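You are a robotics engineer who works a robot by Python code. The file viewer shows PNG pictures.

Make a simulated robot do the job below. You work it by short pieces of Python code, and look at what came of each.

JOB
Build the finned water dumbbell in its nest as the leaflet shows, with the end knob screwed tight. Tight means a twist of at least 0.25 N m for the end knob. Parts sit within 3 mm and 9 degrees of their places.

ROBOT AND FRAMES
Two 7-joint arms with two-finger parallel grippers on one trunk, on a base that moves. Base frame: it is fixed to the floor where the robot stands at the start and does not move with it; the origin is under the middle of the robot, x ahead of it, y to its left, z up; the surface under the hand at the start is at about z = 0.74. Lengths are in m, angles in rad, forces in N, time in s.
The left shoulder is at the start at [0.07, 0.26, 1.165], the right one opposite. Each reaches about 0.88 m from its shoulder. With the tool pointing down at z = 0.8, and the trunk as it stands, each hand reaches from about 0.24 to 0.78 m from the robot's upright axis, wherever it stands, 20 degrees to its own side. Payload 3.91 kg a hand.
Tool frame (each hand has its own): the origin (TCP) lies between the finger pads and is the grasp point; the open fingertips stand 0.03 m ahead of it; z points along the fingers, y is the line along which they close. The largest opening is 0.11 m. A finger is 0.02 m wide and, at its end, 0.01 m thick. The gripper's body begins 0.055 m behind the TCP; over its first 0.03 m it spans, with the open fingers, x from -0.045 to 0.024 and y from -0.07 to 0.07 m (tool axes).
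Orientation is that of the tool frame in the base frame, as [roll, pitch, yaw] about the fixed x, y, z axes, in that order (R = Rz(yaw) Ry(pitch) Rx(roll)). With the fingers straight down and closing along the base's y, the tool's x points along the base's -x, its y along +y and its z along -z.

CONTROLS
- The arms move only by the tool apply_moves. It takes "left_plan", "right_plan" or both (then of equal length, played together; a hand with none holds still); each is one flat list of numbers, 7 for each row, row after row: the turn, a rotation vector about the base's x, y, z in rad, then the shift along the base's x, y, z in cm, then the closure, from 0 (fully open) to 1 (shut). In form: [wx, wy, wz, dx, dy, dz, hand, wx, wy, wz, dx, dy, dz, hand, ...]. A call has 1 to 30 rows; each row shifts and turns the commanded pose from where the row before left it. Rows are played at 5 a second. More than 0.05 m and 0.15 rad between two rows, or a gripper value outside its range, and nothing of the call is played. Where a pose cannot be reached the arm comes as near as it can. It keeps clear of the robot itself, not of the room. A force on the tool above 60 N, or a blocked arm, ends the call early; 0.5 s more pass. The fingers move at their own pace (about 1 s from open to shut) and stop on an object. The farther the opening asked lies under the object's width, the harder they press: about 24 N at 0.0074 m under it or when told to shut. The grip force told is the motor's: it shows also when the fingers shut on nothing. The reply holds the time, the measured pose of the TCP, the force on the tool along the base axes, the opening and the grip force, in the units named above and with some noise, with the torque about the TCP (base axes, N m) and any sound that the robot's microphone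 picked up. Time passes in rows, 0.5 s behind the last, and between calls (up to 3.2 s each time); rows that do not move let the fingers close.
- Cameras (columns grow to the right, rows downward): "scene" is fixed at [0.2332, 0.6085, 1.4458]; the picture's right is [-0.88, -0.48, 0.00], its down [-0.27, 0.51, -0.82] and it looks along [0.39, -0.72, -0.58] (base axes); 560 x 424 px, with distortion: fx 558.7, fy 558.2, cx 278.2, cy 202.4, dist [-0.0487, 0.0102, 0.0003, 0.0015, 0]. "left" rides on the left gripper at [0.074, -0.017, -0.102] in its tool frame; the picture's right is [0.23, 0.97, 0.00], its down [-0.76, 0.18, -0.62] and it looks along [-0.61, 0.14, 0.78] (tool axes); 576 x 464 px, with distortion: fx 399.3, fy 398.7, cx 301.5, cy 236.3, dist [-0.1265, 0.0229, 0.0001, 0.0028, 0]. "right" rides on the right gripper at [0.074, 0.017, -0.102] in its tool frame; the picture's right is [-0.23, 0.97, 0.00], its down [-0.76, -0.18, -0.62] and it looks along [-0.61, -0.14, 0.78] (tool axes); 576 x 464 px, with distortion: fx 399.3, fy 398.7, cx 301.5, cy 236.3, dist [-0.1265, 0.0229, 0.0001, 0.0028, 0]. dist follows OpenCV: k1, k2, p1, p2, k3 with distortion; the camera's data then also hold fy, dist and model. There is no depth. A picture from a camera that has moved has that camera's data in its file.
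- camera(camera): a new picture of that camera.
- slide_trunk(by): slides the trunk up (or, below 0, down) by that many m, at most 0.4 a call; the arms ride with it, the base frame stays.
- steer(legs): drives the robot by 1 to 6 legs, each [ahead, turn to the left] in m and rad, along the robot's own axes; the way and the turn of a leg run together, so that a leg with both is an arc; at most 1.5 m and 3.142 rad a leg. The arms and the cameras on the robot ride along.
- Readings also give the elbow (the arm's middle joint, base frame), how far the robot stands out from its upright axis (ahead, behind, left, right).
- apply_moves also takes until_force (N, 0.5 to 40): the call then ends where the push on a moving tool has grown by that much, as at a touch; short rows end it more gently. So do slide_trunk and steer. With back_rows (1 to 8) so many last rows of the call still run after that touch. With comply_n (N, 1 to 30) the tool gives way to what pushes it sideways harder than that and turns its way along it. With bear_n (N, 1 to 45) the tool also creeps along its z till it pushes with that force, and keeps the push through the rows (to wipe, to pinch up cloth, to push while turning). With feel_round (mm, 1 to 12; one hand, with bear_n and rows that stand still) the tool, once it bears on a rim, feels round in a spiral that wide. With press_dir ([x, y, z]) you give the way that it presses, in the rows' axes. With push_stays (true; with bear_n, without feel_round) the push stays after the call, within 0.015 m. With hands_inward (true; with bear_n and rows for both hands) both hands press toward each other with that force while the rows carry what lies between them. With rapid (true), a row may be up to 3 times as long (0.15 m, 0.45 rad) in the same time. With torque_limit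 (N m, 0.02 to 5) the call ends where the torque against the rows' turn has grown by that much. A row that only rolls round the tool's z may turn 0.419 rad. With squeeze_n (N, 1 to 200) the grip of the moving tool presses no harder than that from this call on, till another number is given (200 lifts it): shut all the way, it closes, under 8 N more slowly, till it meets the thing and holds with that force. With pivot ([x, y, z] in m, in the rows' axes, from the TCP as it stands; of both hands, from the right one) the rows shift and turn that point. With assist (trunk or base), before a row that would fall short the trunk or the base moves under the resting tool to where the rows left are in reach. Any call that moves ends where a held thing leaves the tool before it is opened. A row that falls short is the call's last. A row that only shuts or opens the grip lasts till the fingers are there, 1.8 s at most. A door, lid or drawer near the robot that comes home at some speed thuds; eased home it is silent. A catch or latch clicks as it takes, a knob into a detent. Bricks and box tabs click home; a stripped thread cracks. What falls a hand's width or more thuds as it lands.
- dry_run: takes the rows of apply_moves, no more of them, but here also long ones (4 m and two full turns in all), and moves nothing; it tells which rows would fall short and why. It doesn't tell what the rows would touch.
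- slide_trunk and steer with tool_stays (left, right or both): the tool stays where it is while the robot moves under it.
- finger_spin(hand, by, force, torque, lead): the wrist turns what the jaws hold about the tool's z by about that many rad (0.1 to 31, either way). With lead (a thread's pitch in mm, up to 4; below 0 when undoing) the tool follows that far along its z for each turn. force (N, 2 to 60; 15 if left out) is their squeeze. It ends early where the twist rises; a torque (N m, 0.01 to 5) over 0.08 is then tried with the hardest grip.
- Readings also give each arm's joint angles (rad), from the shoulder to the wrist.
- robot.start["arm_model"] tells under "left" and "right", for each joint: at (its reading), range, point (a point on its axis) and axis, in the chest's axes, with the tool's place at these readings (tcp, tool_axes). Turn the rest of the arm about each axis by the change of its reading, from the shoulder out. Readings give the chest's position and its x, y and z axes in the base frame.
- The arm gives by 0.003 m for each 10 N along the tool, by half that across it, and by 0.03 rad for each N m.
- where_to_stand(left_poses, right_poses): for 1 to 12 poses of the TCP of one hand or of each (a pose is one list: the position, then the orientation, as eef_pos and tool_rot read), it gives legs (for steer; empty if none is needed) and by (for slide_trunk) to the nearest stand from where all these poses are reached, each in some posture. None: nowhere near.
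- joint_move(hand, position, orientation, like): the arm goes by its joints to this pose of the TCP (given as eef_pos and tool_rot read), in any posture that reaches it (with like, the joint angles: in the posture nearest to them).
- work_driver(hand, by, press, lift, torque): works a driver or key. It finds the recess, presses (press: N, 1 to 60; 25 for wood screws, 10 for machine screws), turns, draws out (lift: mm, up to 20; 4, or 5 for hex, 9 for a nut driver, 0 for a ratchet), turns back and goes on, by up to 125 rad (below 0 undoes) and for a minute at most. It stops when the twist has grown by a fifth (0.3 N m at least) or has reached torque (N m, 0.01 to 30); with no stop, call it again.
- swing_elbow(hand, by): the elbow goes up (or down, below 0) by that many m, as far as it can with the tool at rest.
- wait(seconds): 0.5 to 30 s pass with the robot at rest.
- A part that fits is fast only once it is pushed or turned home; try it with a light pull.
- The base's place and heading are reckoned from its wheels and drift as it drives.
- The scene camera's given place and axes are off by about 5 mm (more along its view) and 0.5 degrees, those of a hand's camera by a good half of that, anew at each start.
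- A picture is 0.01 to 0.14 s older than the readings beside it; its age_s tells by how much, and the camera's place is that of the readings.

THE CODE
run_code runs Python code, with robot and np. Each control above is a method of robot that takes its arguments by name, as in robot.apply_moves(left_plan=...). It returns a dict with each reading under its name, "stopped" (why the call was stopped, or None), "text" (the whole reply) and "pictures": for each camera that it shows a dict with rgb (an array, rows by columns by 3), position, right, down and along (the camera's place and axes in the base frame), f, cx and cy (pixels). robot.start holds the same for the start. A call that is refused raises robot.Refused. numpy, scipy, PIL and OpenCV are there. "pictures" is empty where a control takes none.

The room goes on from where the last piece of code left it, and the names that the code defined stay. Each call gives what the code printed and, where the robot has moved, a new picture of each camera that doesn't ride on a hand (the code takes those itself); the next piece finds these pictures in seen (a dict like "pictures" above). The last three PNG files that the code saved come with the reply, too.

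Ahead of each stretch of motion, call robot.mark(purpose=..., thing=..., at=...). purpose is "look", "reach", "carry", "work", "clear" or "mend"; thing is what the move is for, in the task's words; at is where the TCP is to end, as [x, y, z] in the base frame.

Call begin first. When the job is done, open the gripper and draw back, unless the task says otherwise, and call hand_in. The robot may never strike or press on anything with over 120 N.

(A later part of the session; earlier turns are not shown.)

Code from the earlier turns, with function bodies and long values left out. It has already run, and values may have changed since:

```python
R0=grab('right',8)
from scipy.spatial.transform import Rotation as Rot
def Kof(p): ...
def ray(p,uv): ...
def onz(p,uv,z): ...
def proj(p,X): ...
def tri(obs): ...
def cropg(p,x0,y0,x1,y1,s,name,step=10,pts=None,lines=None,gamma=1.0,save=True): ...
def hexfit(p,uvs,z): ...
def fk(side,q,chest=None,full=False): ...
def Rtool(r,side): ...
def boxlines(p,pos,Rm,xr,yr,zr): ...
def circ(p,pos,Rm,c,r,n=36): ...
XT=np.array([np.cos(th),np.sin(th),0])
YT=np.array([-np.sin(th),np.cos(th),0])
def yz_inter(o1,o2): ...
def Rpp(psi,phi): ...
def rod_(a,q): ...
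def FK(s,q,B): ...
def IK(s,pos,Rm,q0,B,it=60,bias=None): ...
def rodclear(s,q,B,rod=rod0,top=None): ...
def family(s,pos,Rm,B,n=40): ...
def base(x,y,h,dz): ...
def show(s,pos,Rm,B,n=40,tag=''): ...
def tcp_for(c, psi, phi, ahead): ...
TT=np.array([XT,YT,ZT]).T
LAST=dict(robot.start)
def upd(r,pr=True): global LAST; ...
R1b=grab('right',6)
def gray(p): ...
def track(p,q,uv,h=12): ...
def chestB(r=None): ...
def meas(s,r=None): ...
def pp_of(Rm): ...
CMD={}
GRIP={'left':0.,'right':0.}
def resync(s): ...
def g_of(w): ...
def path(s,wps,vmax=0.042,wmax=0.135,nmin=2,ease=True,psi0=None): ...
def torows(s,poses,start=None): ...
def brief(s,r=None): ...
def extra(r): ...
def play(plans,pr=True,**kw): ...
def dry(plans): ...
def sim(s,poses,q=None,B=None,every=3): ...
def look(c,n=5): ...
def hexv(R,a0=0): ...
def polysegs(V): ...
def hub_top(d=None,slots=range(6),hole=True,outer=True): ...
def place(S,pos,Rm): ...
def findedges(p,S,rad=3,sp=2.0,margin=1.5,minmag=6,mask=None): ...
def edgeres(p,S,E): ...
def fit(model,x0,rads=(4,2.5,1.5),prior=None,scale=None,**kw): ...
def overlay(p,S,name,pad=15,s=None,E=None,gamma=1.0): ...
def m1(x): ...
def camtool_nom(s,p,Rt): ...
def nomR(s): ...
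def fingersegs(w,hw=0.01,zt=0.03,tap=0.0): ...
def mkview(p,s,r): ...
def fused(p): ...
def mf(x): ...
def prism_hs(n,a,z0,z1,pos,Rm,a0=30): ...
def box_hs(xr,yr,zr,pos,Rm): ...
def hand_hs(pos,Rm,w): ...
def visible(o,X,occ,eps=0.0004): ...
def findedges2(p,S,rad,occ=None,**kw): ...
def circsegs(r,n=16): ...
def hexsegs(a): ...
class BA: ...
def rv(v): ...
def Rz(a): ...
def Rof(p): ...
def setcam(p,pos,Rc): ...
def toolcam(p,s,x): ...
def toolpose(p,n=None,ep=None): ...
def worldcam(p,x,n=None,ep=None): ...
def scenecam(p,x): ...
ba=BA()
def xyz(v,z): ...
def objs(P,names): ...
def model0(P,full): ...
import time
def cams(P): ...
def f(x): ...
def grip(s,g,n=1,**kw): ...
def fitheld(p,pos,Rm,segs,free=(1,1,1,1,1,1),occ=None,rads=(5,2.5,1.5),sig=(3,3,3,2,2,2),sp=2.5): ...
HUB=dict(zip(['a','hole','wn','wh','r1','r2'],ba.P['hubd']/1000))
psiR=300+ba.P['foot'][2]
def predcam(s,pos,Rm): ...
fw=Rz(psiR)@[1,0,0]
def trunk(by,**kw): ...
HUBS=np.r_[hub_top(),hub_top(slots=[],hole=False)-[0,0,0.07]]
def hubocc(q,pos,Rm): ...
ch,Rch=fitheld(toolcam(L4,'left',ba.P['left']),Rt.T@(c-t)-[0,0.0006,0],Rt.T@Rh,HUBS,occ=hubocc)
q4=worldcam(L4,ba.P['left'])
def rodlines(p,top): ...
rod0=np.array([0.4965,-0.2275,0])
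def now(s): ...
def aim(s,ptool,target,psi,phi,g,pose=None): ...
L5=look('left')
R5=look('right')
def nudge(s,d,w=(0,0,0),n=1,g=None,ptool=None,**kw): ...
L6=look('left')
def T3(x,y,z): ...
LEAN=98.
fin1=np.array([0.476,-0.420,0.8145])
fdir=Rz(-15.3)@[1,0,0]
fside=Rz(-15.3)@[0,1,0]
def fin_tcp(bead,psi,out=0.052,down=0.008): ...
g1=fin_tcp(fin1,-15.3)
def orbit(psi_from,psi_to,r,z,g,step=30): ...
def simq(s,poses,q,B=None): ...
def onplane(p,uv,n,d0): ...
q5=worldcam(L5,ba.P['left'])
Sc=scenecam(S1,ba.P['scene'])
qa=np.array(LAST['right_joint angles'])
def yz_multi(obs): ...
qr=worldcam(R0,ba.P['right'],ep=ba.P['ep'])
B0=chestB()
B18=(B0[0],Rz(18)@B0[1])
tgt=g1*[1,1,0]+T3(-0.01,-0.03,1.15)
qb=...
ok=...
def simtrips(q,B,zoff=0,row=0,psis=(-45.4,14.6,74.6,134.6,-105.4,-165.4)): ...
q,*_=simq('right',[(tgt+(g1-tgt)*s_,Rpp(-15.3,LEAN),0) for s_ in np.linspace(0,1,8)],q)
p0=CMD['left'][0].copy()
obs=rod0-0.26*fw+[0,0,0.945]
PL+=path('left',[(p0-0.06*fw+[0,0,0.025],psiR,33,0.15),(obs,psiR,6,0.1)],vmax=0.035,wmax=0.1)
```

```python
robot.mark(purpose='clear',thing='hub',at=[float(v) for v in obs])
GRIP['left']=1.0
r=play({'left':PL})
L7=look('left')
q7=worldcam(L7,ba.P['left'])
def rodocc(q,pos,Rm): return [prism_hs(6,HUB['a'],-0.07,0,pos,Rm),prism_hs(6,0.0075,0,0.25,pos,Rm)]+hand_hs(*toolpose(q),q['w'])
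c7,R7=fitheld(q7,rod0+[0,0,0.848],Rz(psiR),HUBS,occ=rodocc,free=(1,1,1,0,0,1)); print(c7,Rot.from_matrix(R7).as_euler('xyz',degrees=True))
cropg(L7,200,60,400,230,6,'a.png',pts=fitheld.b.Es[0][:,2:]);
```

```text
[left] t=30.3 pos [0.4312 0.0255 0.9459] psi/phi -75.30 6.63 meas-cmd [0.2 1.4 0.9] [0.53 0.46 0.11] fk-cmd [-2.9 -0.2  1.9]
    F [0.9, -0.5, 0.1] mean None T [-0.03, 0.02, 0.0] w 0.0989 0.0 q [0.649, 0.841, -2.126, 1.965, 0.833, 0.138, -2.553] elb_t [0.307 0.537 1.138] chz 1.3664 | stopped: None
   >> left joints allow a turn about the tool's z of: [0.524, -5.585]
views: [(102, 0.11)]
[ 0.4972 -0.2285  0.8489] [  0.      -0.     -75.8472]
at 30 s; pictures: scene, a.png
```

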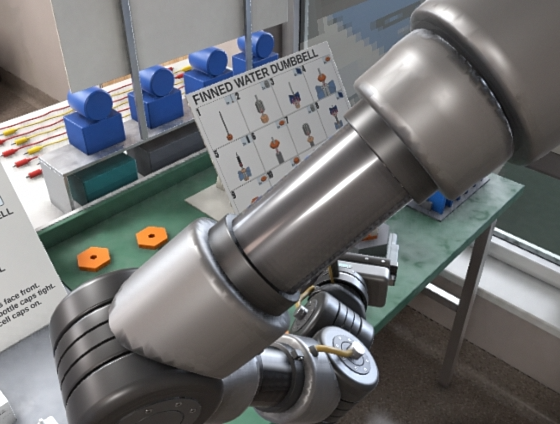

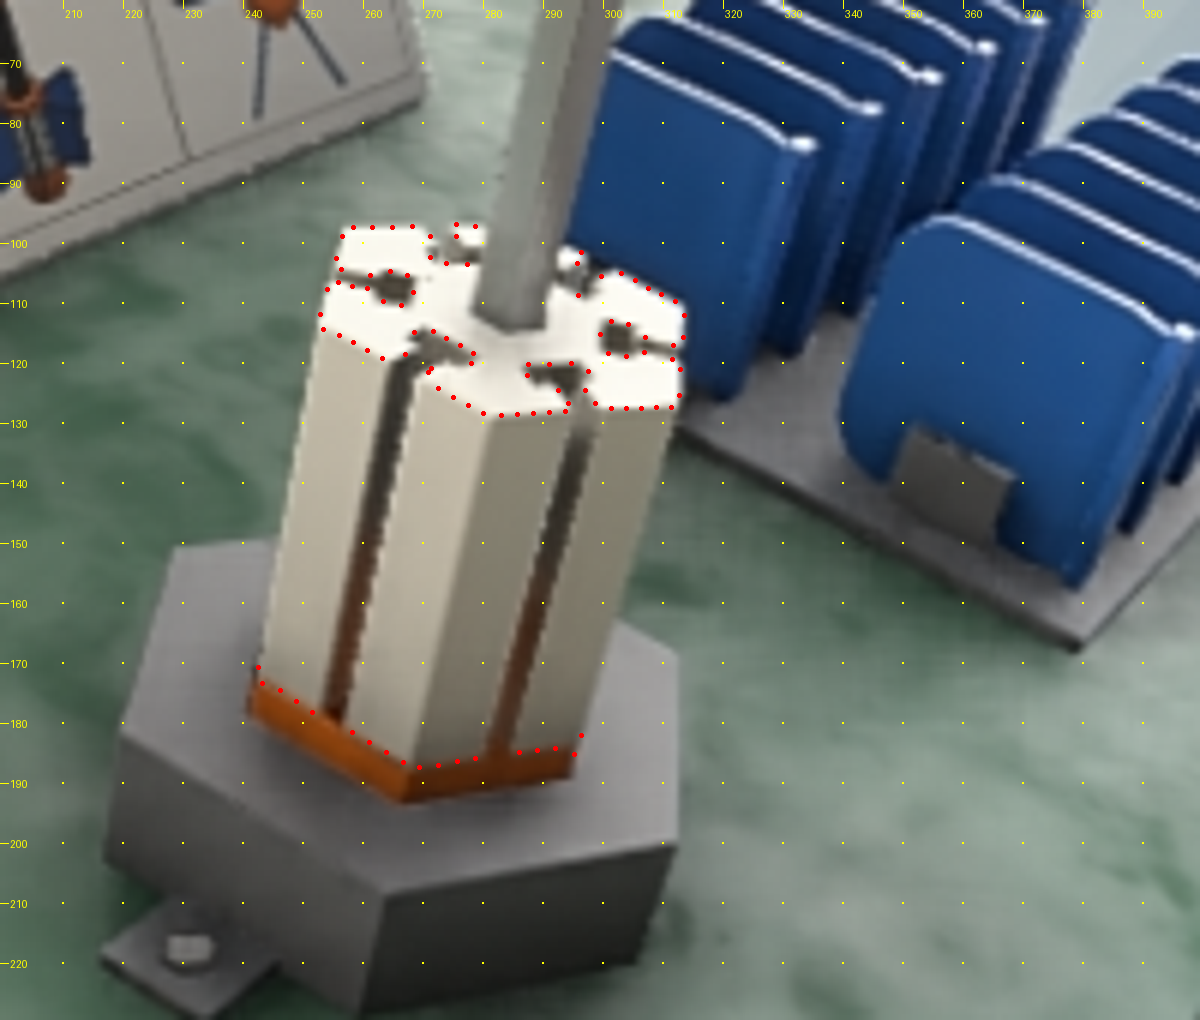

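```python
tgt=g1*[1,1,0]+T3(-0.01,-0.045,1.10)
robot.mark(purpose='reach',thing='fin',at=[float(v) for v in g1])
r=upd(robot.steer(legs=[[0,0.305]]))
B=chestB(); qa=np.array(LAST['right_joint angles'])
qb,ok=IK('right',tgt,Rpp(-15.3,LEAN),[1.85,1.15,-1.95,1.9,-1.3,0.2,-0.6],B); print(qb,ok)
for s_ in np.linspace(0,1,11):
    t,Rt,pts,_=FK('right',qa+(qb-qa)*s_,B); print(np.round(t@TT,2),'elbow',np.round(pts[3]@TT,3),'j5',np.round(pts[4]@TT,2),np.round(Rt[:,2]@TT,2))
```

```text
clock: 31.9
left_eef_pos: [0.4009, 0.1301, 0.9454]
left_tool_rot: [3.097, -1.457, -0.958]
left_contact_force: [-0.5, -1.5, -0.5]
left_torque: [0.05, -0.01, 0.01]
left_width: 0.0989
left_finger_force: 0.1
left_joint angles: [0.648, 0.84, -2.124, 1.96, 0.833, 0.14, -2.552]
left_elbow: [0.2788, 0.5245, 1.1391]
right_eef_pos: [0.4812, -0.503, 1.3456]
right_tool_rot: [3.141, 0.002, -3.095]
right_contact_force: [0.9, -0.6, 0.2]
right_torque: [0.02, -0.07, 0.03]
right_width: 0.1101
right_finger_force: 0.1
right_joint angles: [-0.113, 2.272, 0.25, 1.925, -1.379, 0.681, 2.126]
right_elbow: [0.2375, -0.547, 1.608]
trunk travel left (down, up): [-0.876, 0.064]
robot x, y, heading: [0.0849, -0.0104, 0.05]
stands out: [0.427, 0.284, 0.604, 0.628]
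chest position: [0.0834, -0.0118, 1.366]
chest axes: [[0.9989, 0.0476, 0.0002], [-0.0476, 0.9989, 0.0006], [-0.0002, -0.0006, 1.0]]
[ 1.8983  1.2007 -2.0287  1.912  -1.4661  0.1769 -0.5756] True
[ 0.6  -0.36  1.35] elbow [ 0.371 -0.469  1.611] j5 [ 0.56 -0.33  1.6 ] [-0.  0. -1.]
[ 0.58 -0.42  1.32] elbow [ 0.336 -0.511  1.58 ] j5 [ 0.54 -0.4   1.58] [ 0.02  0.07 -1.  ]
[ 0.56 -0.45  1.28] elbow [ 0.313 -0.544  1.539] j5 [ 0.53 -0.45  1.54] [ 0.02  0.14 -0.99]
[ 0.55 -0.46  1.24] elbow [ 0.304 -0.566  1.492] j5 [ 0.52 -0.48  1.49] [ 0.01  0.22 -0.98]
[ 0.54 -0.45  1.19] elbow [ 0.309 -0.579  1.446] j5 [ 0.53 -0.5   1.45] [-0.02  0.29 -0.96]
[ 0.54 -0.43  1.15] elbow [ 0.327 -0.581  1.405] j5 [ 0.54 -0.49  1.4 ] [-0.07  0.34 -0.94]
[ 0.55 -0.4   1.12] elbow [ 0.355 -0.574  1.375] j5 [ 0.56 -0.47  1.37] [-0.12  0.35 -0.93]
[ 0.56 -0.37  1.09] elbow [ 0.39  -0.56   1.359] j5 [ 0.59 -0.43  1.35] [-0.16  0.32 -0.93]
[ 0.57 -0.34  1.08] elbow [ 0.426 -0.541  1.359] j5 [ 0.61 -0.39  1.34] [-0.19  0.25 -0.95]
[ 0.59 -0.33  1.09] elbow [ 0.459 -0.518  1.375] j5 [ 0.63 -0.35  1.35] [-0.18  0.14 -0.97]
[ 0.61 -0.33  1.1 ] elbow [ 0.485 -0.494  1.405] j5 [ 0.64 -0.32  1.37] [-0.14  0.   -0.99]
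at 32 s; pictures: scene
```

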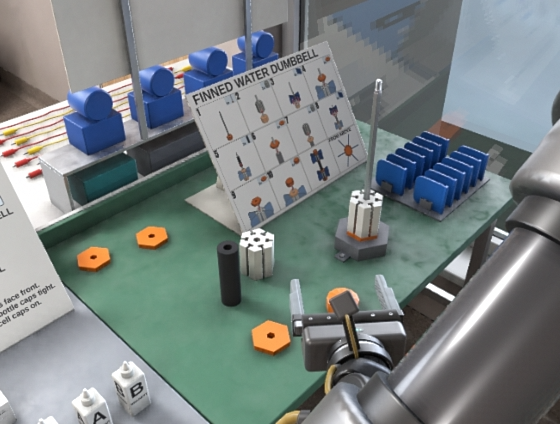

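```python
resync('left');resync('right')
R8=look('right'); L8=look('left')
qb,ok=IK('right',tgt,Rpp(-15.3,LEAN),[2.0,1.15,-2.25,1.9,-1.2,0.25,-0.55],B); print(qb,ok)
r=robot.joint_move(hand='right',position=[float(v) for v in tgt],orientation=[float(v) for v in Rot.from_matrix(Rpp(-15.3,LEAN)).as_euler('xyz')],like=[float(v) for v in qb]); upd(r,False)
CMD['right']=(tgt,Rpp(-15.3,LEAN)); brief('right'); extra(r)
```

```text
[ 2.0709  1.1587 -2.2871  1.9252 -1.3431  0.2141 -0.5572] True
[right] t=36.6 pos [ 0.5031 -0.4763  1.0989] psi/phi -15.41 97.85 meas-cmd [-1.8 -1.7 -1.1] [-0.07 -0.14 -0.11] fk-cmd [-0.5  0.1 -1. ]
    F [0.8, -0.1, 0.7] mean None T [-0.01, -0.02, 0.02] w 0.1101 0.0 q [2.061, 1.166, -2.272, 1.927, -1.351, 0.208, -0.56] elb_t [ 0.485 -0.488  1.43 ] chz 1.3655 | stopped: None
at 37 s; pictures: scene
```

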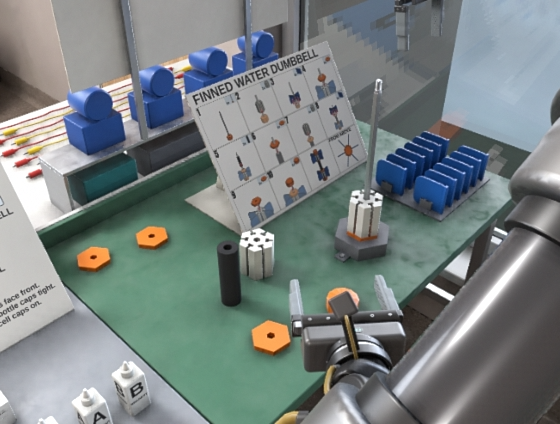

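```python
R9=look('right')
r=upd(robot.steer(legs=[[0,-0.311]],tool_stays='right'))
resync('left');resync('right')
R10=look('right'); L10=look('left')
q=worldcam(L10,ba.P['left'])
c10,Rr=fitheld(q,rod0+[0,0,0.848],Rz(psiR),HUBS,occ=rodocc,free=(1,1,0,0,0,1),rads=(6,3,1.5)); print(c10,Rot.from_matrix(Rr).as_euler('xyz',degrees=True))
c7b,Rr=fitheld(q7,rod0+[0,0,0.848],Rz(psiR),HUBS,occ=rodocc,free=(1,1,0,0,0,1)); print(c7b,Rot.from_matrix(Rr).as_euler('xyz',degrees=True))
cropg(R10,0,0,576,330,2.4,'a.png',step=20);
```

```text
clock: 40.4
left_eef_pos: [0.4314, 0.0253, 0.9452]
left_tool_rot: [3.089, -1.455, -1.263]
left_contact_force: [-0.4, 0.0, 0.3]
left_torque: [-0.03, 0.0, 0.01]
left_width: 0.0989
left_finger_force: 0.0
left_joint angles: [0.646, 0.845, -2.114, 1.965, 0.82, 0.14, -2.553]
left_elbow: [0.4348, 0.438, 1.1385]
right_eef_pos: [0.5039, -0.4751, 1.1007]
right_tool_rot: [-3.141, 0.142, -0.269]
right_contact_force: [0.5, -0.1, 0.9]
right_torque: [0.01, 0.0, -0.01]
right_width: 0.1101
right_finger_force: 0.1
right_joint angles: [1.89, 0.639, -2.176, 1.62, -1.234, 0.351, -0.634]
right_elbow: [0.3274, -0.5582, 1.4499]
trunk travel left (down, up): [-0.875, 0.065]
robot x, y, heading: [0.0849, -0.011, -0.262]
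stands out: [0.643, 0.284, 0.605, 0.549]
chest position: [0.084, -0.0106, 1.3654]
chest axes: [[0.9655, -0.2603, -0.0001], [0.2603, 0.9655, 0.0001], [0.0001, -0.0002, 1.0]]
views: [(99, 0.13)]
[ 0.4979 -0.2297  0.848 ] [ -0.      -0.     -75.9445]
views: [(100, 0.14)]
[ 0.4976 -0.2301  0.848 ] [  0.      -0.     -75.8504]
at 40 s; pictures: scene, a.png
```

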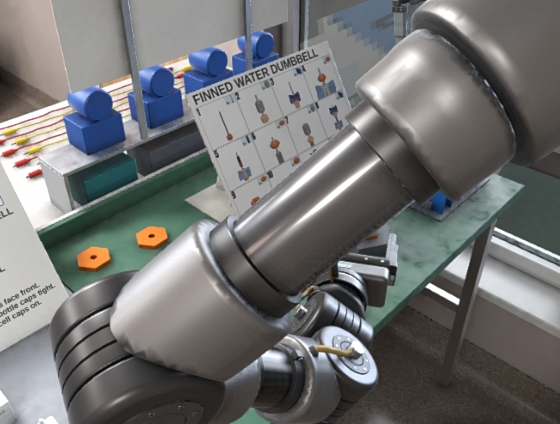

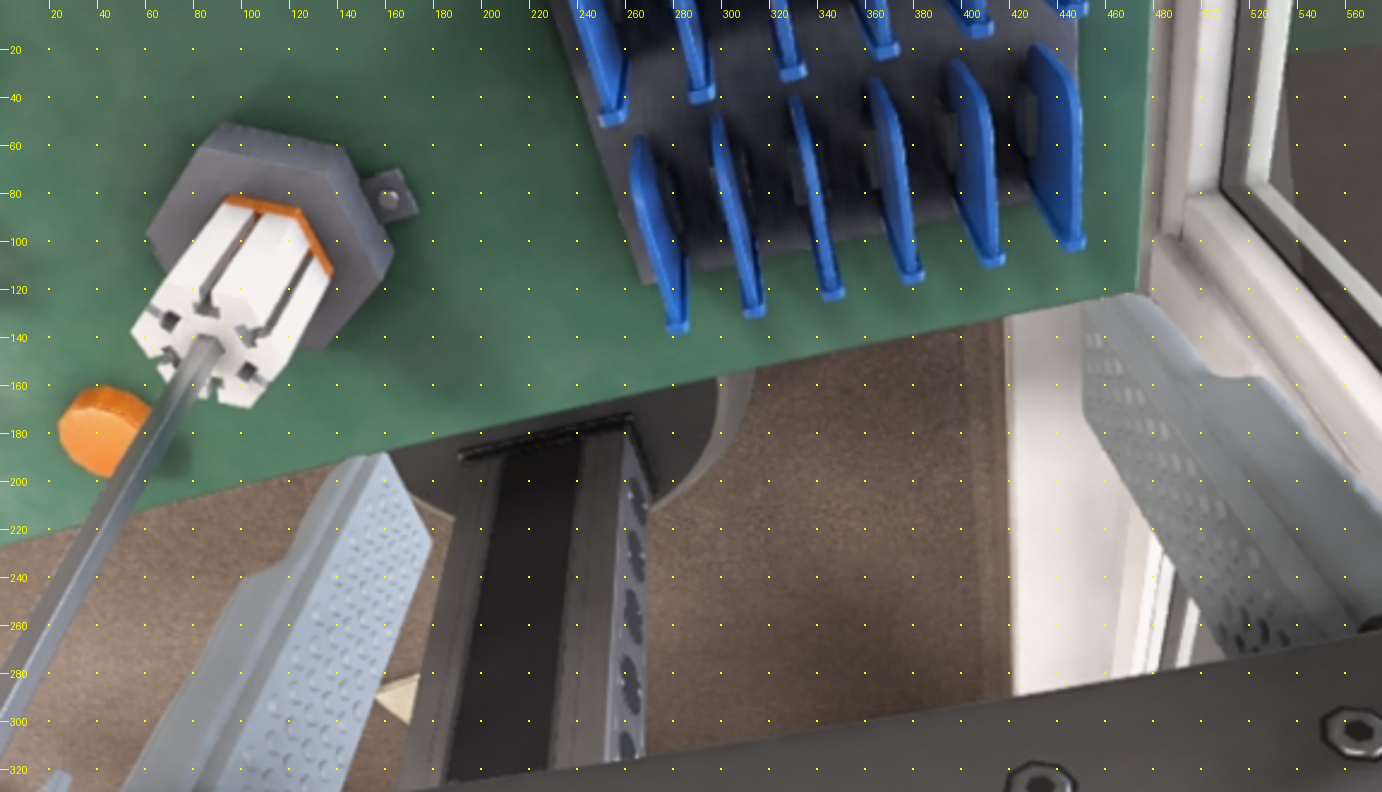

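```python
PR=path('right',[(g1+[0,0,0.06],-15.3,LEAN,g_of(0.045))],vmax=0.04)
r=play({'right':PR})
R11=look('right'); L11=look('left')
cropg(R11,100,0,500,330,3.4,'a.png',step=20,gamma=0.8);
```

```text
[right] t=42.5 pos [ 0.5269 -0.4342  0.8651] psi/phi -15.47 97.91 meas-cmd [ 0.7 -0.5 -1.4] [-0.06 -0.08 -0.17] fk-cmd [ 1.8 -0.7 -0. ]
    F [0.4, -0.3, -1.2] mean None T [-0.03, -0.01, 0.0] w 0.0446 0.1 q [1.37, 0.414, -2.175, 1.169, -0.96, 0.178, -0.735] elb_t [ 0.501 -0.379  1.276] chz 1.3674 | stopped: None
   >> right joints allow a turn about the tool's z of: [4.014, -2.443]
at 42 s; pictures: scene, a.png
```

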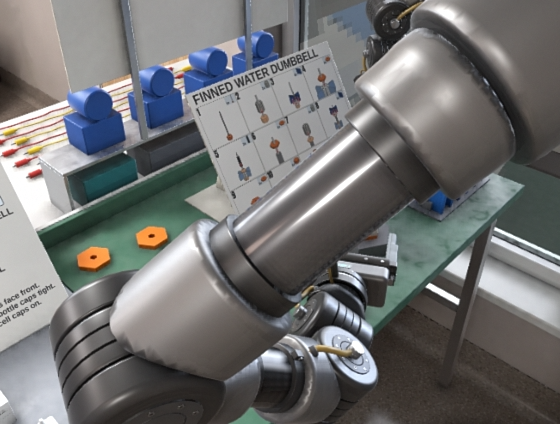

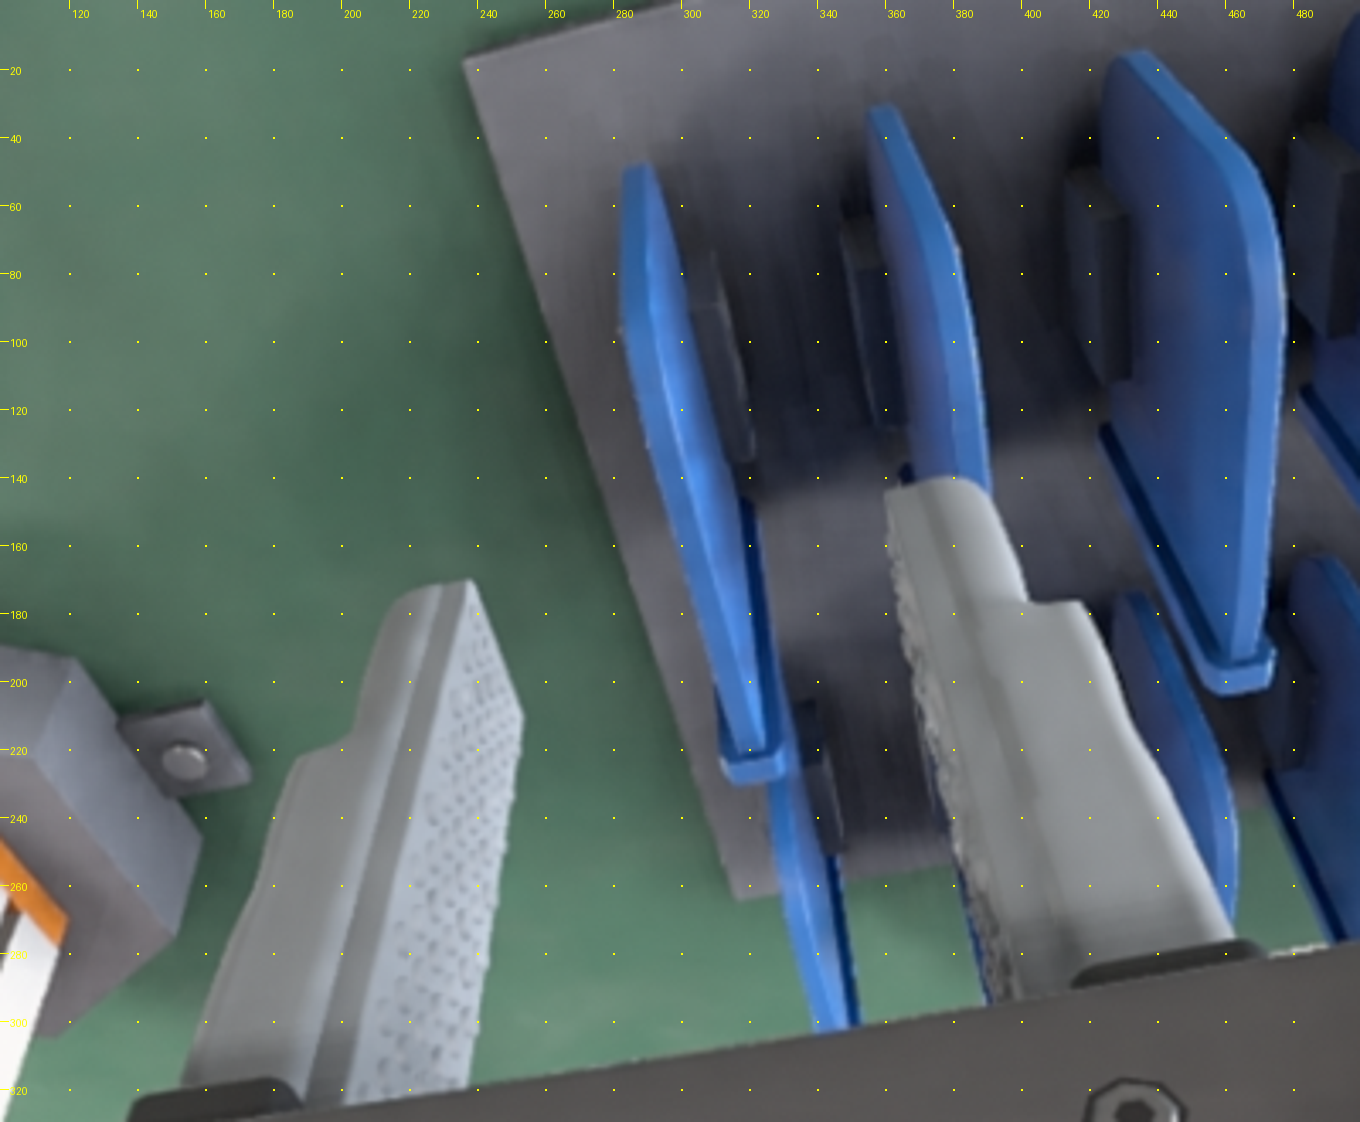

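```python
cropg(R11,300,190,345,240,16,'a.png',step=5,gamma=0.8); cropg(R11,410,0,500,215,5,'b.png',step=10,gamma=0.7); cropg(L6,410,0,576,150,7,'c.png',gamma=0.6);
```

```text
at 42 s; pictures: a.png, b.png, c.png
```

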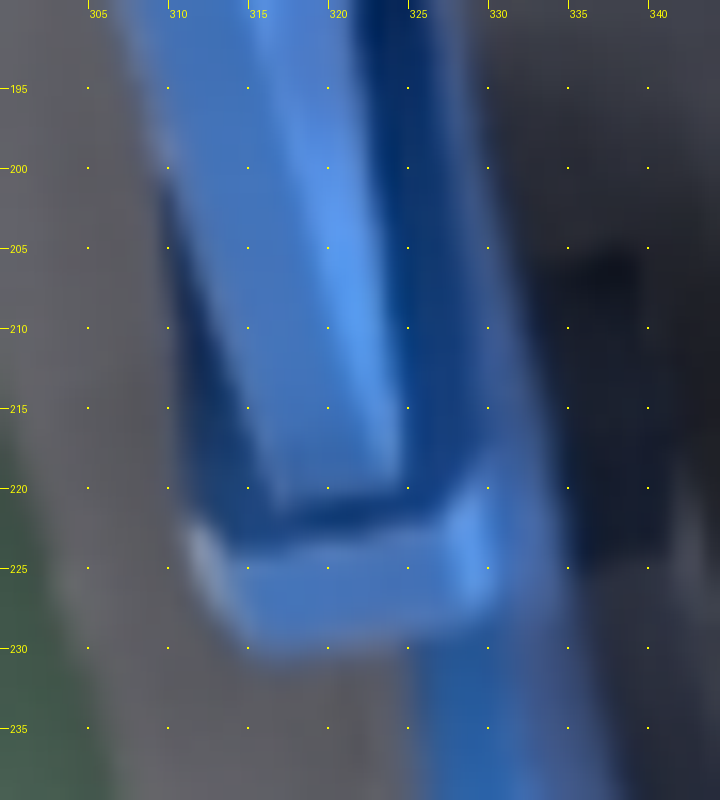

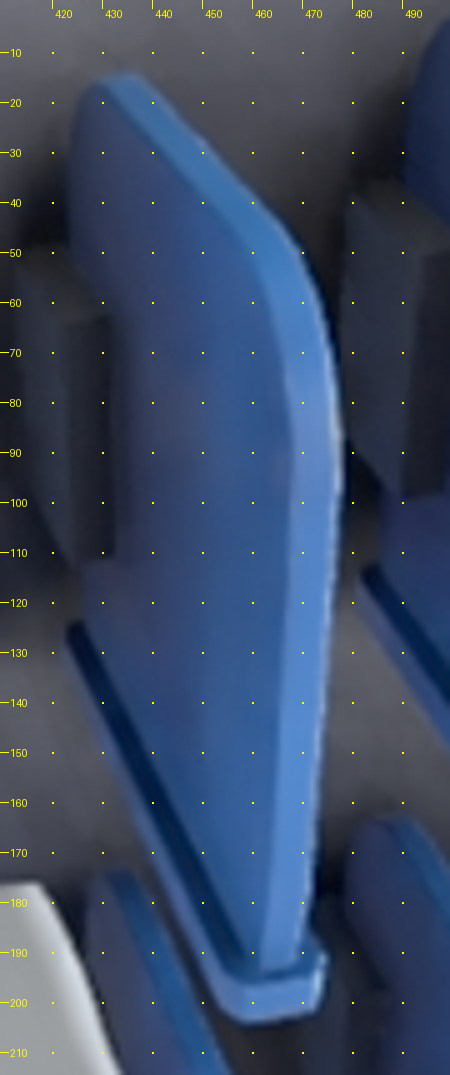

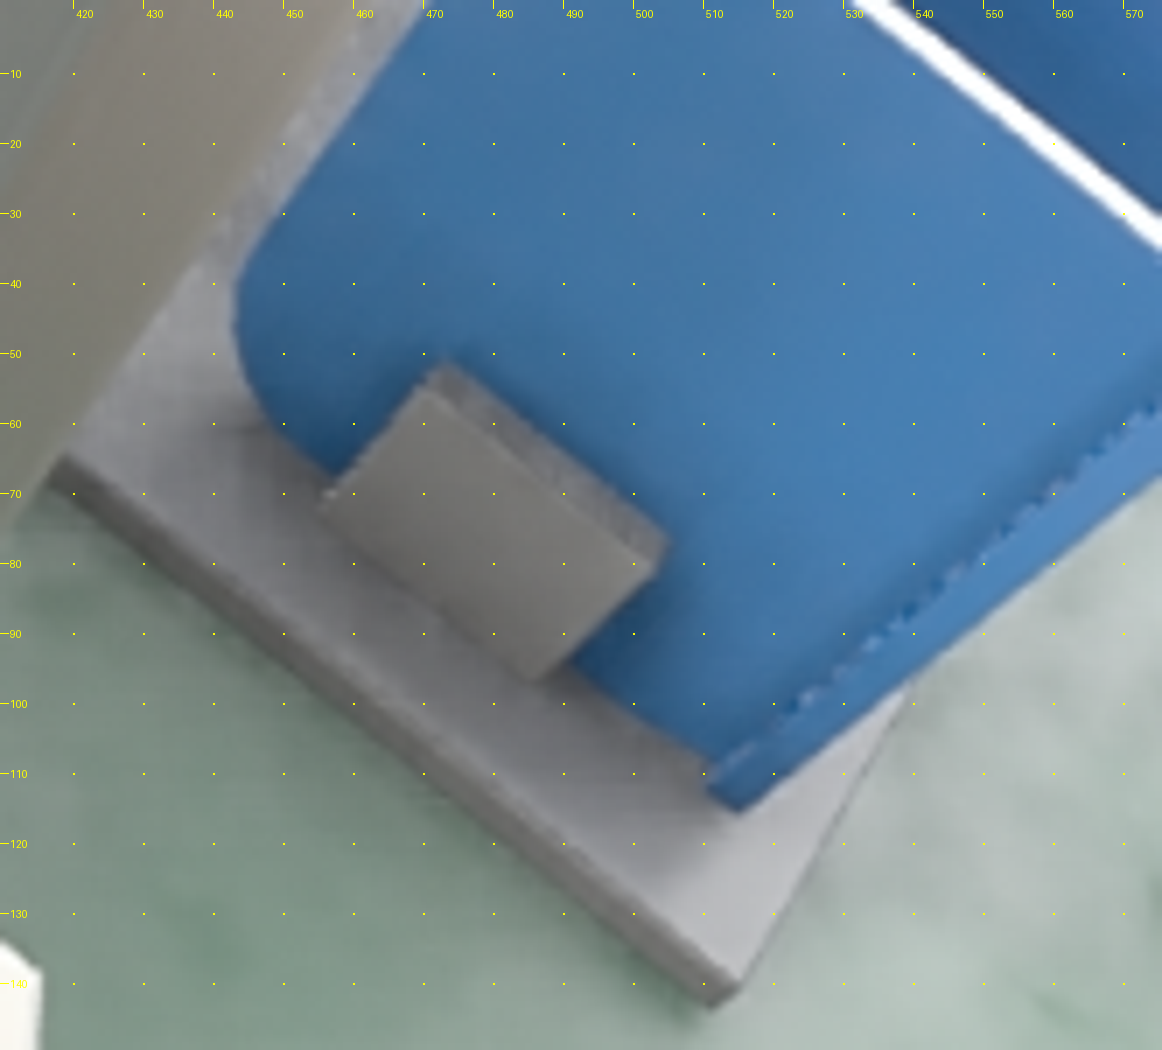

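```python
def fin_model(d,full=True):
    wb,db,c,hb,e,tb,L,rc=np.array(d)/1000; S=[]
    t=wb/2-c; h=wb/2
    S+=polysegs(np.array([[0,-t,0],[0,t,0],[db,t,0],[db,-t,0]]))
    for sg in (-1,1):
        for x in (0,db): S.append(([x,sg*h,-c],[x,sg*h,-hb+c]))
        S.append(([0,sg*h,-c],[db,sg*h,-c])); S.append(([0,sg*h,-hb+c],[db,sg*h,-hb+c]))
        a=np.radians(np.linspace(90,0,5)); b=a-np.pi/2; y=sg*tb/2
        V=[[db,y,-e]]+[[L-rc+rc*np.cos(u),y,-e-rc+rc*np.sin(u)] for u in a]+[[L-rc+rc*np.cos(u),y,-hb+e+rc+rc*np.sin(u)] for u in b]+[[db,y,-hb+e]]
        S+=[(V[i],V[i+1]) for i in range(len(V)-1)]
    return np.array(S,float)
def fin_occ(d,pos,Rm):
    wb,db,c,hb,e,tb,L,rc=np.array(d)/1000
    N=[[0,1,0],[0,-1,0],[-1,0,0]]; dd=[tb/2,tb/2,0]
    for u in np.radians([90,67,45,22,0]):
        for sg,zc in ((1,-e-rc),(-1,-hb+e+rc)):
            n=np.array([np.cos(u),0,sg*np.sin(u)]); N.append(n); dd.append(n@[L-rc,0,zc]+rc)
    N=np.array(N)@Rm.T
    return [(N,np.array(dd)+N@pos),box_hs((0,db),(-wb/2,wb/2),(-hb+c/2,-c/2),pos,Rm)]
def finpose(v,z): return np.array([v[0],v[1],z])/1000,Rz(v[2])@rv([v[3],0,0])
FD=[10,5,1.5,69.5,1.5,4.2,79,14]
# start values from the bead tops
q=worldcam(R11,ba.P['right']); print(onz(q,(321.5,226.5),0.8145),onz(q,(464,200),0.8145))
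q=worldcam(R10,ba.P['right']); far=[onz(q,uv,0.8145) for uv in [(254.5,50),(292,40),(329.5,30.5),(368.5,21),(408,12.5),(448,3.5)]]
near=[onz(q,uv,0.8145) for uv in [(282,136.5),(314,129.5),(346.5,122.5),(380,115),(413.5,108),(447.5,101.5)]]
print(np.array(far+near)@TT)
def mf(x): return [(toolcam(p,'right',x[:6]),fingersegs(p['w']+x[6]/1000,x[7]/1000,0.03,0)) for p in (R0,R10,R11)]
xr=fit(mf,np.r_[ba.P['right'],2.9,10],rads=(5,3,1.5),prior=lambda x:np.r_[x[:3]/3*0.3,x[3:6]/0.3*0.3,(x[6]-2.9)/0.1*0.3],minmag=3); print(xr,fit.last,fit.sd)
q=worldcam(R11,xr[:6]); X=onz(q,(321.5,226.5),0.8145); print(X@TT,onz(q,(464,200),0.8145)@TT)
X3=onz(q,(464,200),0.8145)
overlay(q,np.r_[place(fin_model(FD),X-0.0025*fdir,Rz(-15.3)),place(fin_model(FD),X3-0.0025*fdir,Rz(-15.3))],'a.png',gamma=0.8);
```

```text
[ 0.477  -0.418   0.8145] [ 0.457  -0.4868  0.8145]
[[ 0.5709 -0.2817  0.8145]
 [ 0.5707 -0.318   0.8145]
 [ 0.5704 -0.3533  0.8145]
 [ 0.5703 -0.3894  0.8145]
 [ 0.5696 -0.4254  0.8145]
 [ 0.5697 -0.4618  0.8145]
 [ 0.4729 -0.281   0.8145]
 [ 0.4722 -0.3166  0.8145]
 [ 0.4715 -0.3521  0.8145]
 [ 0.4714 -0.3882  0.8145]
 [ 0.471  -0.4239  0.8145]
 [ 0.4701 -0.46    0.8145]]
[ 1.9341 -2.0818 -1.6555 -0.2796  0.2185  0.0223  4.8773  9.9456] (494, np.float64(0.19321325652353416)) [0.1061 0.0674 0.1112 0.0255 0.0522 0.0228 0.043  0.0159]
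[ 0.5695 -0.2807  0.8145] [ 0.5689 -0.3521  0.8145]
at 42 s; pictures: a.png
```

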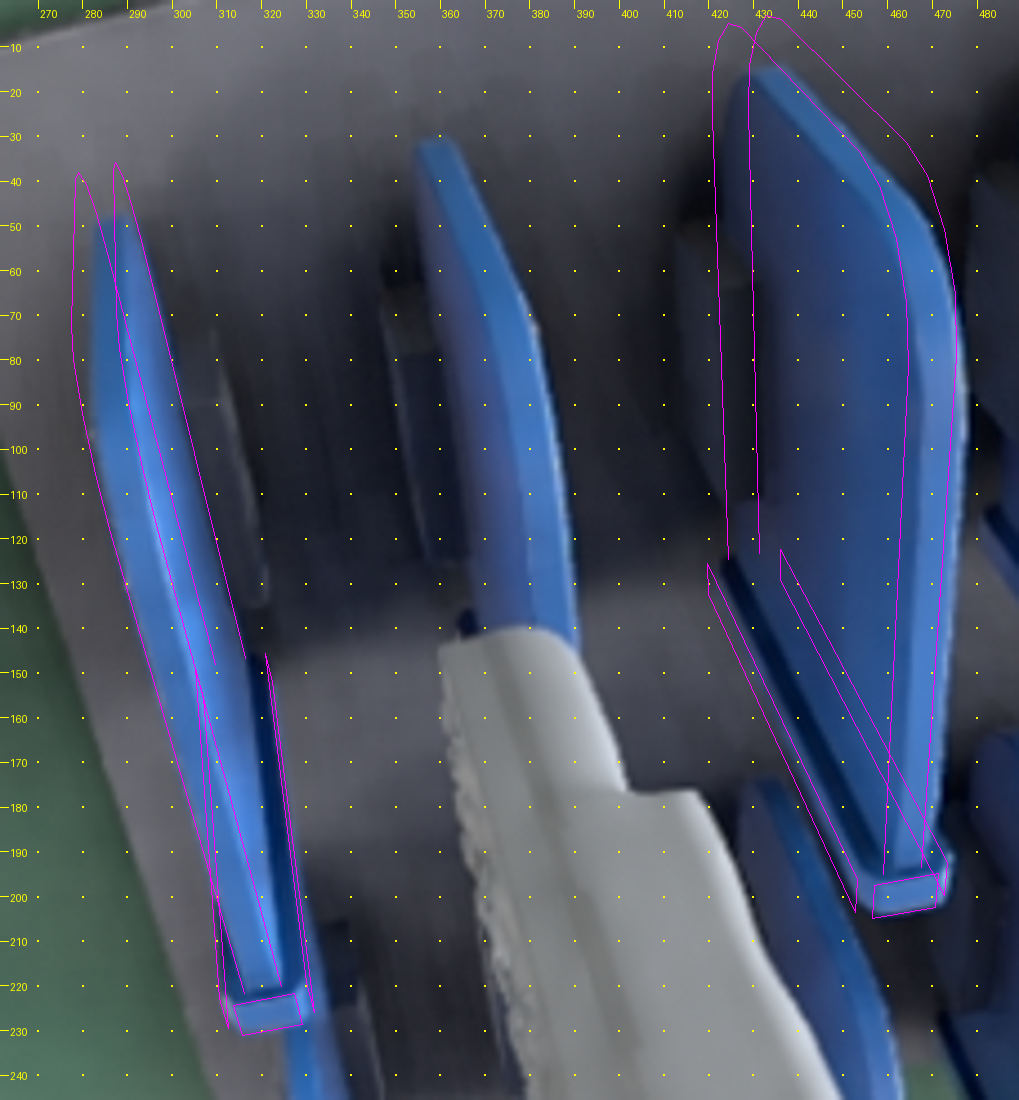

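```python
t0=time.time()
b2=BA()
b2.add('left',ba.P['left'],[.35,.2,.5,.05,.05,.05]); b2.add('right',xr[:6],[3,3,3,.3,.3,.3],np.zeros(6)); b2.add('fingR',[3.2,10],[1.0,0.1],[2.9,10])
b2.add('ep1',[0,0,0],[1,1,.15]); b2.add('ep0',ba.P['ep'],[1.2,1.2,.15]); b2.add('epT',[0,0,0],[1.5,1.5,.3])
b2.add('fd',[10,5,1.5,69.5,1.5,4.0,74.5,14],[1,1,.5,1,.5,.5,3,3]); b2.add('fz',[814.5],[2])
b2.add('hub',[496.5,-227.7,848,-15.7],[2,2,1,1]); b2.add('nest',[29.0,50.2,70,77.8,-15.4],[.3,.3,.3,1,0.3])
for i in range(6):
    X=T3(0.567-0.0003*i,-0.2807-0.0358*i,0); b2.add(f'f{i}',[X[0]*1000,X[1]*1000,-15.7,0],[3,3,1.5,1])
    X=T3(0.4685-0.0003*i,-0.280-0.0358*i,0); b2.add(f'n{i}',[X[0]*1000,X[1]*1000,-15.7,0],[3,3,1.5,1])
V2={'R0':(R0,'ep0'),'R1':(R1b,'ep1'),'R5':(R5,'ep1'),'R8':(R8,'epT'),'R10':(R10,None),'R11':(R11,None),'L5':(L5,'ep1'),'L7':(L7,'ep1'),'L10':(L10,None)}
for k in V2: b2.add('v'+k,np.zeros(6),[.45,.45,.45,.04,.04,.04])
FINS=[f'f{i}' for i in range(6)]+[f'n{i}' for i in range(6)]
def model2(P,full):
    FM=fin_model(P['fd']); S=[];occ=[]
    for k in FINS:
        pos,Rm=finpose(P[k],P['fz'][0]); S.append(place(FM,pos,Rm))
        if full: occ+=fin_occ(P['fd'],pos,Rm)+[box_hs((0.022,0.056),(-0.0075,0.0075),(-0.075,-0.05),pos,Rm)]
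    h=P['hub']; hp=h[:3]/1000; n=P['nest']/1000
    Sn=np.r_[place(hexsegs(n[0]),hp-[0,0,n[2]],Rz(P['nest'][4])),place(hexsegs(n[1]),hp-[0,0,n[3]],Rz(P['nest'][4]))]
    Sh=place(hub_top(),hp,Rz(h[3])); Sf=np.concatenate(S); out=[]
    occn=[prism_hs(6,0.029,-0.08,-0.07,hp,Rz(h[3])),prism_hs(6,0.0075,-0.07,0.24,hp,Rz(h[3]))] if full else None
    for k,(p,ep) in V2.items():
        ep=None if ep is None else P[ep]; hashub=k not in ('R0','R1','R5','L5')
        oc=None
        if full:
            tp=toolpose(p,P['v'+k],ep); oc=occ+occn+hand_hs(*tp,p['w'])+([prism_hs(6,HUB['a'],-0.07,0,hp,Rz(h[3]))] if hashub else [])
            if k=='L5': oc.append(prism_hs(6,0.031,-0.07,0,tp[0]+tp[1]@ch,tp[1]@Rch))
        out.append((worldcam(p,P[p['cam']],P['v'+k],ep),np.r_[Sf,Sn,Sh] if hashub else np.r_[Sf,Sn],oc))
    for p in (R0,R11): out.append((toolcam(p,'right',P['right']),fingersegs(p['w']+P['fingR'][0]/1000,P['fingR'][1]/1000)[[0,1,2,3,5]],None))
    return out
M=model2(b2.P,True)
def showvis(m,name,box,s,gamma=0.8,E=None):
    p,S,occ=m; mid=S.mean(1); v=visible(p['position'],mid,occ) if occ else np.ones(len(S),bool)
    v&=((mid-p['position'])@p['along'])/np.linalg.norm(mid-p['position'],axis=1)>0.6
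    cropg(p,*box,s,name,step=20,lines=[[proj(p,a),proj(p,b)] for a,b in S[v]],gamma=gamma,pts=None if E is None else E[:,2:])
showvis(M[4],'a.png',(40,0,480,180),3); showvis(M[0],'b.png',(200,0,576,180),3.5); showvis(M[8],'c.png',(200,20,480,230),4.5); print(time.time()-t0)
```

```text
1.503894329071045
at 42 s; pictures: a.png, b.png, c.png
```

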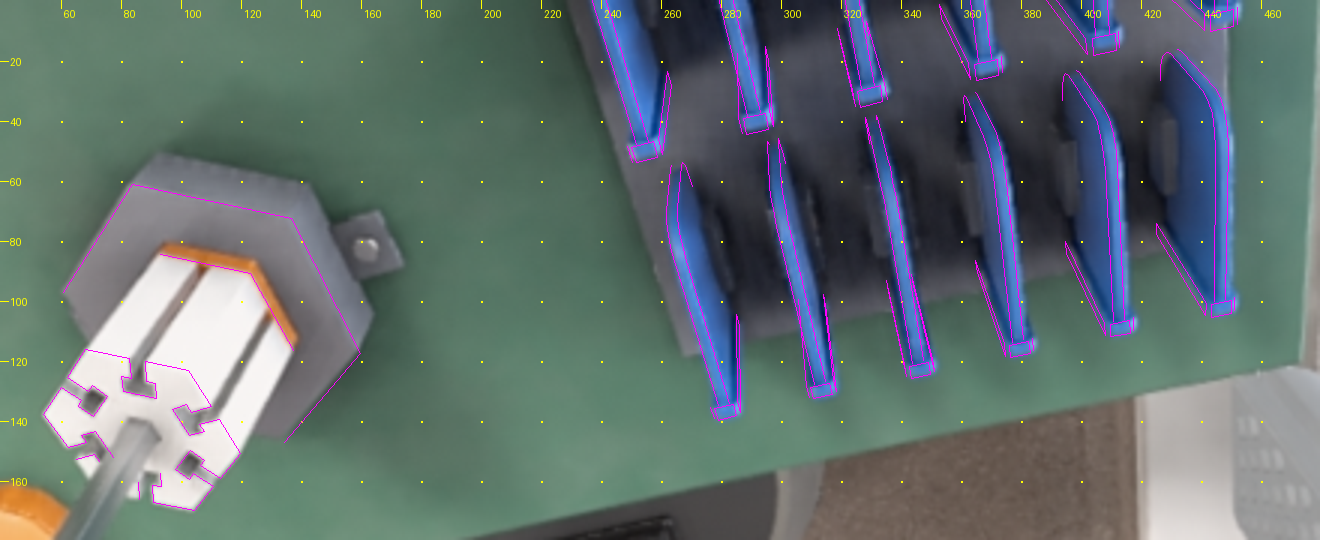

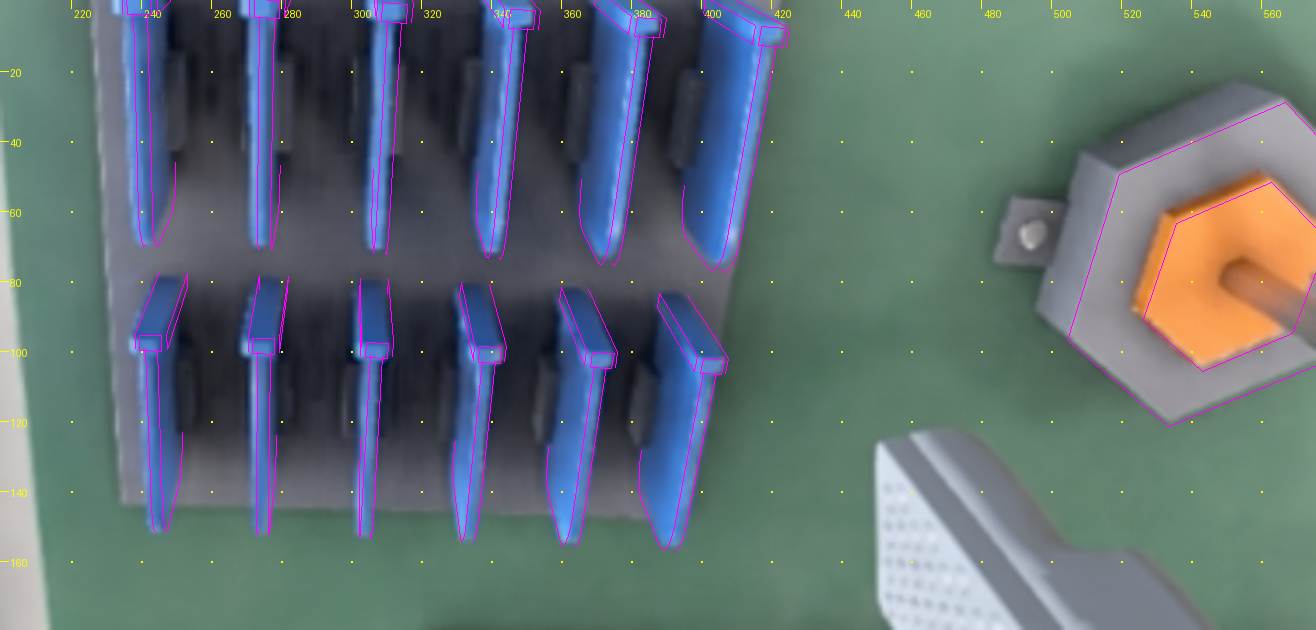

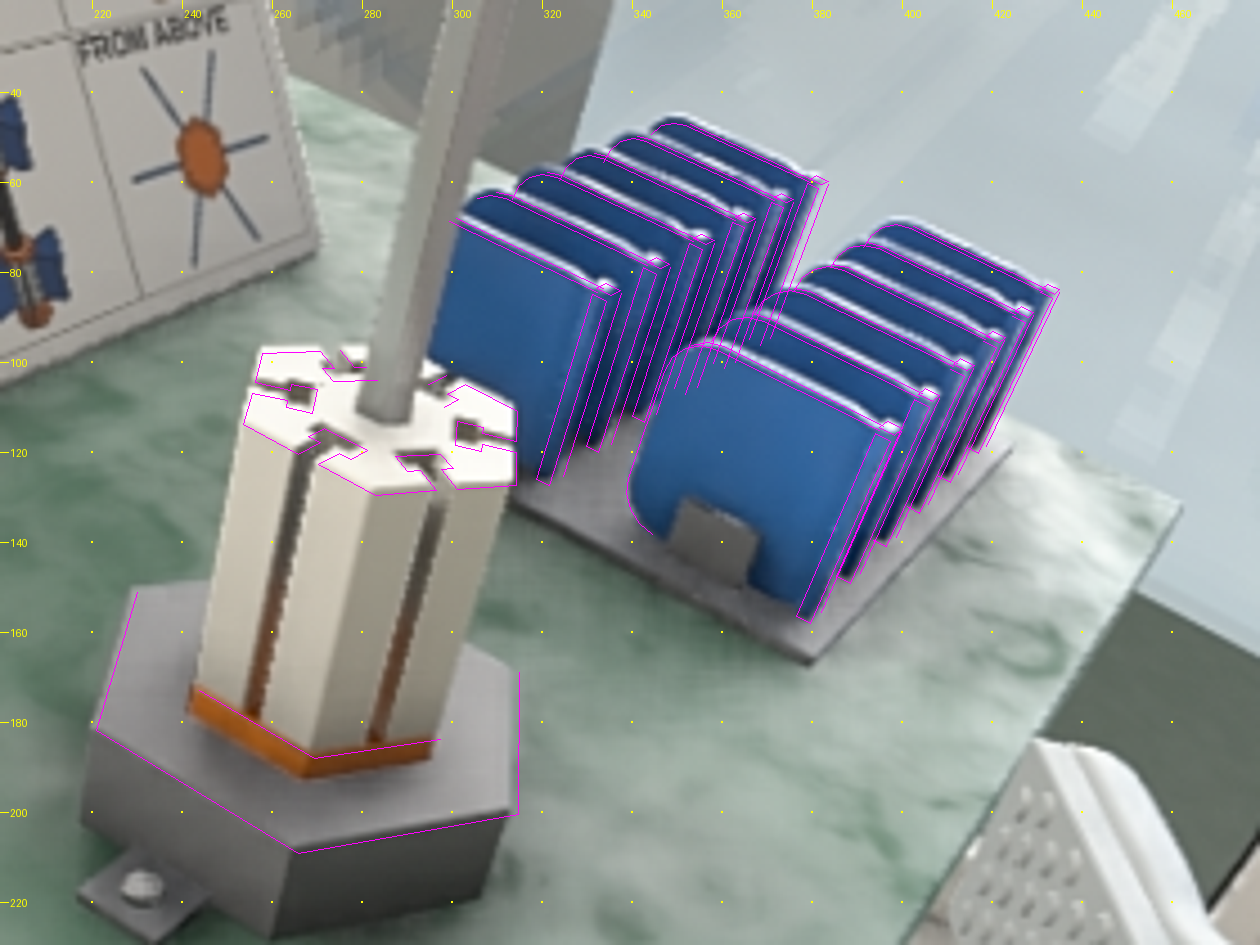

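```python
t0=time.time()
b2.solve(model2,rads=(2.0,1.5,1.2),sp=5,minmag=4); b2.show(); print(time.time()-t0)
showvis(b2.M[5],'a.png',(260,0,560,260),4,E=b2.Es[5]); showvis(b2.M[0],'b.png',(200,0,576,180),3.5); showvis(b2.M[8],'c.png',(200,20,480,230),4.5)
```

```text
views: [(437, 0.45), (199, 0.29), (143, 0.27), (75, 0.52), (544, 0.3), (618, 0.28), (128, 0.25), (448, 0.43), (457, 0.46), (48, 0.43), (36, 0.62)]
left [ 2.93  0.2  -4.53  0.15  0.51  0.  ] +- [0.31 0.19 0.44 0.03 0.03 0.04]
right [ 1.73  1.5  -1.3   0.47  0.44  0.69] +- [0.27 0.13 0.3  0.03 0.05 0.06]
fingR [3.57 9.92] +- [0.24 0.07]
ep1 [-0.77  2.95  0.38] +- [0.49 0.5  0.04]
ep0 [1.2  0.8  0.62] +- [0.67 0.61 0.05]
epT [0.16 0.78 0.75] +- [0.96 1.15 0.11]
fd [ 9.67  4.65  1.06 69.28  0.54  3.81 72.28 15.13] +- [0.09 0.08 0.15 0.41 0.18 0.04 0.16 0.29]
fz [815.8] +- [0.42]
hub [ 499.34 -226.24  848.87  -16.08] +- [0.31 0.33 0.35 0.26]
nest [ 29.02  50.35  70.15  78.1  -15.21] +- [0.18 0.11 0.22 0.19 0.21]
f0 [ 477.78 -417.33  -16.13    0.33] +- [0.31 0.27 0.1  0.1 ]
n0 [ 382.58 -390.4   -16.1     0.62] +- [0.32 0.28 0.12 0.15]
f1 [ 468.3  -451.86  -16.34    0.41] +- [0.34 0.29 0.14 0.12]
n1 [ 373.14 -424.69  -16.08    0.3 ] +- [0.33 0.29 0.18 0.19]
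f2 [ 458.5  -486.25  -16.12    0.34] +- [0.32 0.26 0.1  0.1 ]
n2 [ 363.71 -459.11  -15.96    0.34] +- [0.35 0.3  0.23 0.24]
f3 [ 448.88 -520.24  -16.12    0.06] +- [0.32 0.28 0.12 0.12]
n3 [ 354.1  -493.51  -15.88    0.3 ] +- [0.34 0.29 0.14 0.15]
f4 [ 438.9  -554.8   -15.07   -0.17] +- [0.36 0.31 0.29 0.3 ]
n4 [ 343.85 -527.94  -16.01    0.59] +- [0.36 0.31 0.15 0.19]
f5 [ 432.11 -590.    -15.47   -0.62] +- [0.4  0.35 0.27 0.26]
n5 [ 335.78 -562.72  -16.11    1.4 ] +- [0.39 0.34 0.26 0.26]
vR0 [ 0.06  0.14  0.83  0.16 -0.01 -0.1 ] +- [0.43 0.43 0.34 0.04 0.04 0.04]
vR1 [ 0.13  0.79  0.17  0.08 -0.    0.01] +- [0.37 0.35 0.39 0.03 0.04 0.04]
vR5 [ 0.55  1.19  0.12  0.11 -0.03  0.01] +- [0.38 0.36 0.42 0.03 0.04 0.04]
vR8 [ 0.02  0.07  0.05  0.03  0.   -0.01] +- [0.44 0.44 0.43 0.04 0.04 0.04]
vR10 [-1.14 -0.35 -0.89  0.02  0.06  0.14] +- [0.33 0.31 0.28 0.03 0.04 0.03]
vR11 [ 0.67  1.27  0.37 -0.07  0.05  0.12] +- [0.29 0.26 0.29 0.04 0.04 0.03]
vL5 [-0.72 -0.55  0.61 -0.04  0.03 -0.04] +- [0.37 0.39 0.4  0.03 0.04 0.04]
vL7 [-0.11 -0.84  0.42  0.09  0.01 -0.03] +- [0.35 0.39 0.33 0.03 0.04 0.03]
vL10 [ 0.69  1.36 -1.19  0.06  0.01  0.08] +- [0.35 0.38 0.34 0.03 0.04 0.03]
43.976632833480835
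at 42 s; pictures: a.png, b.png, c.png
```

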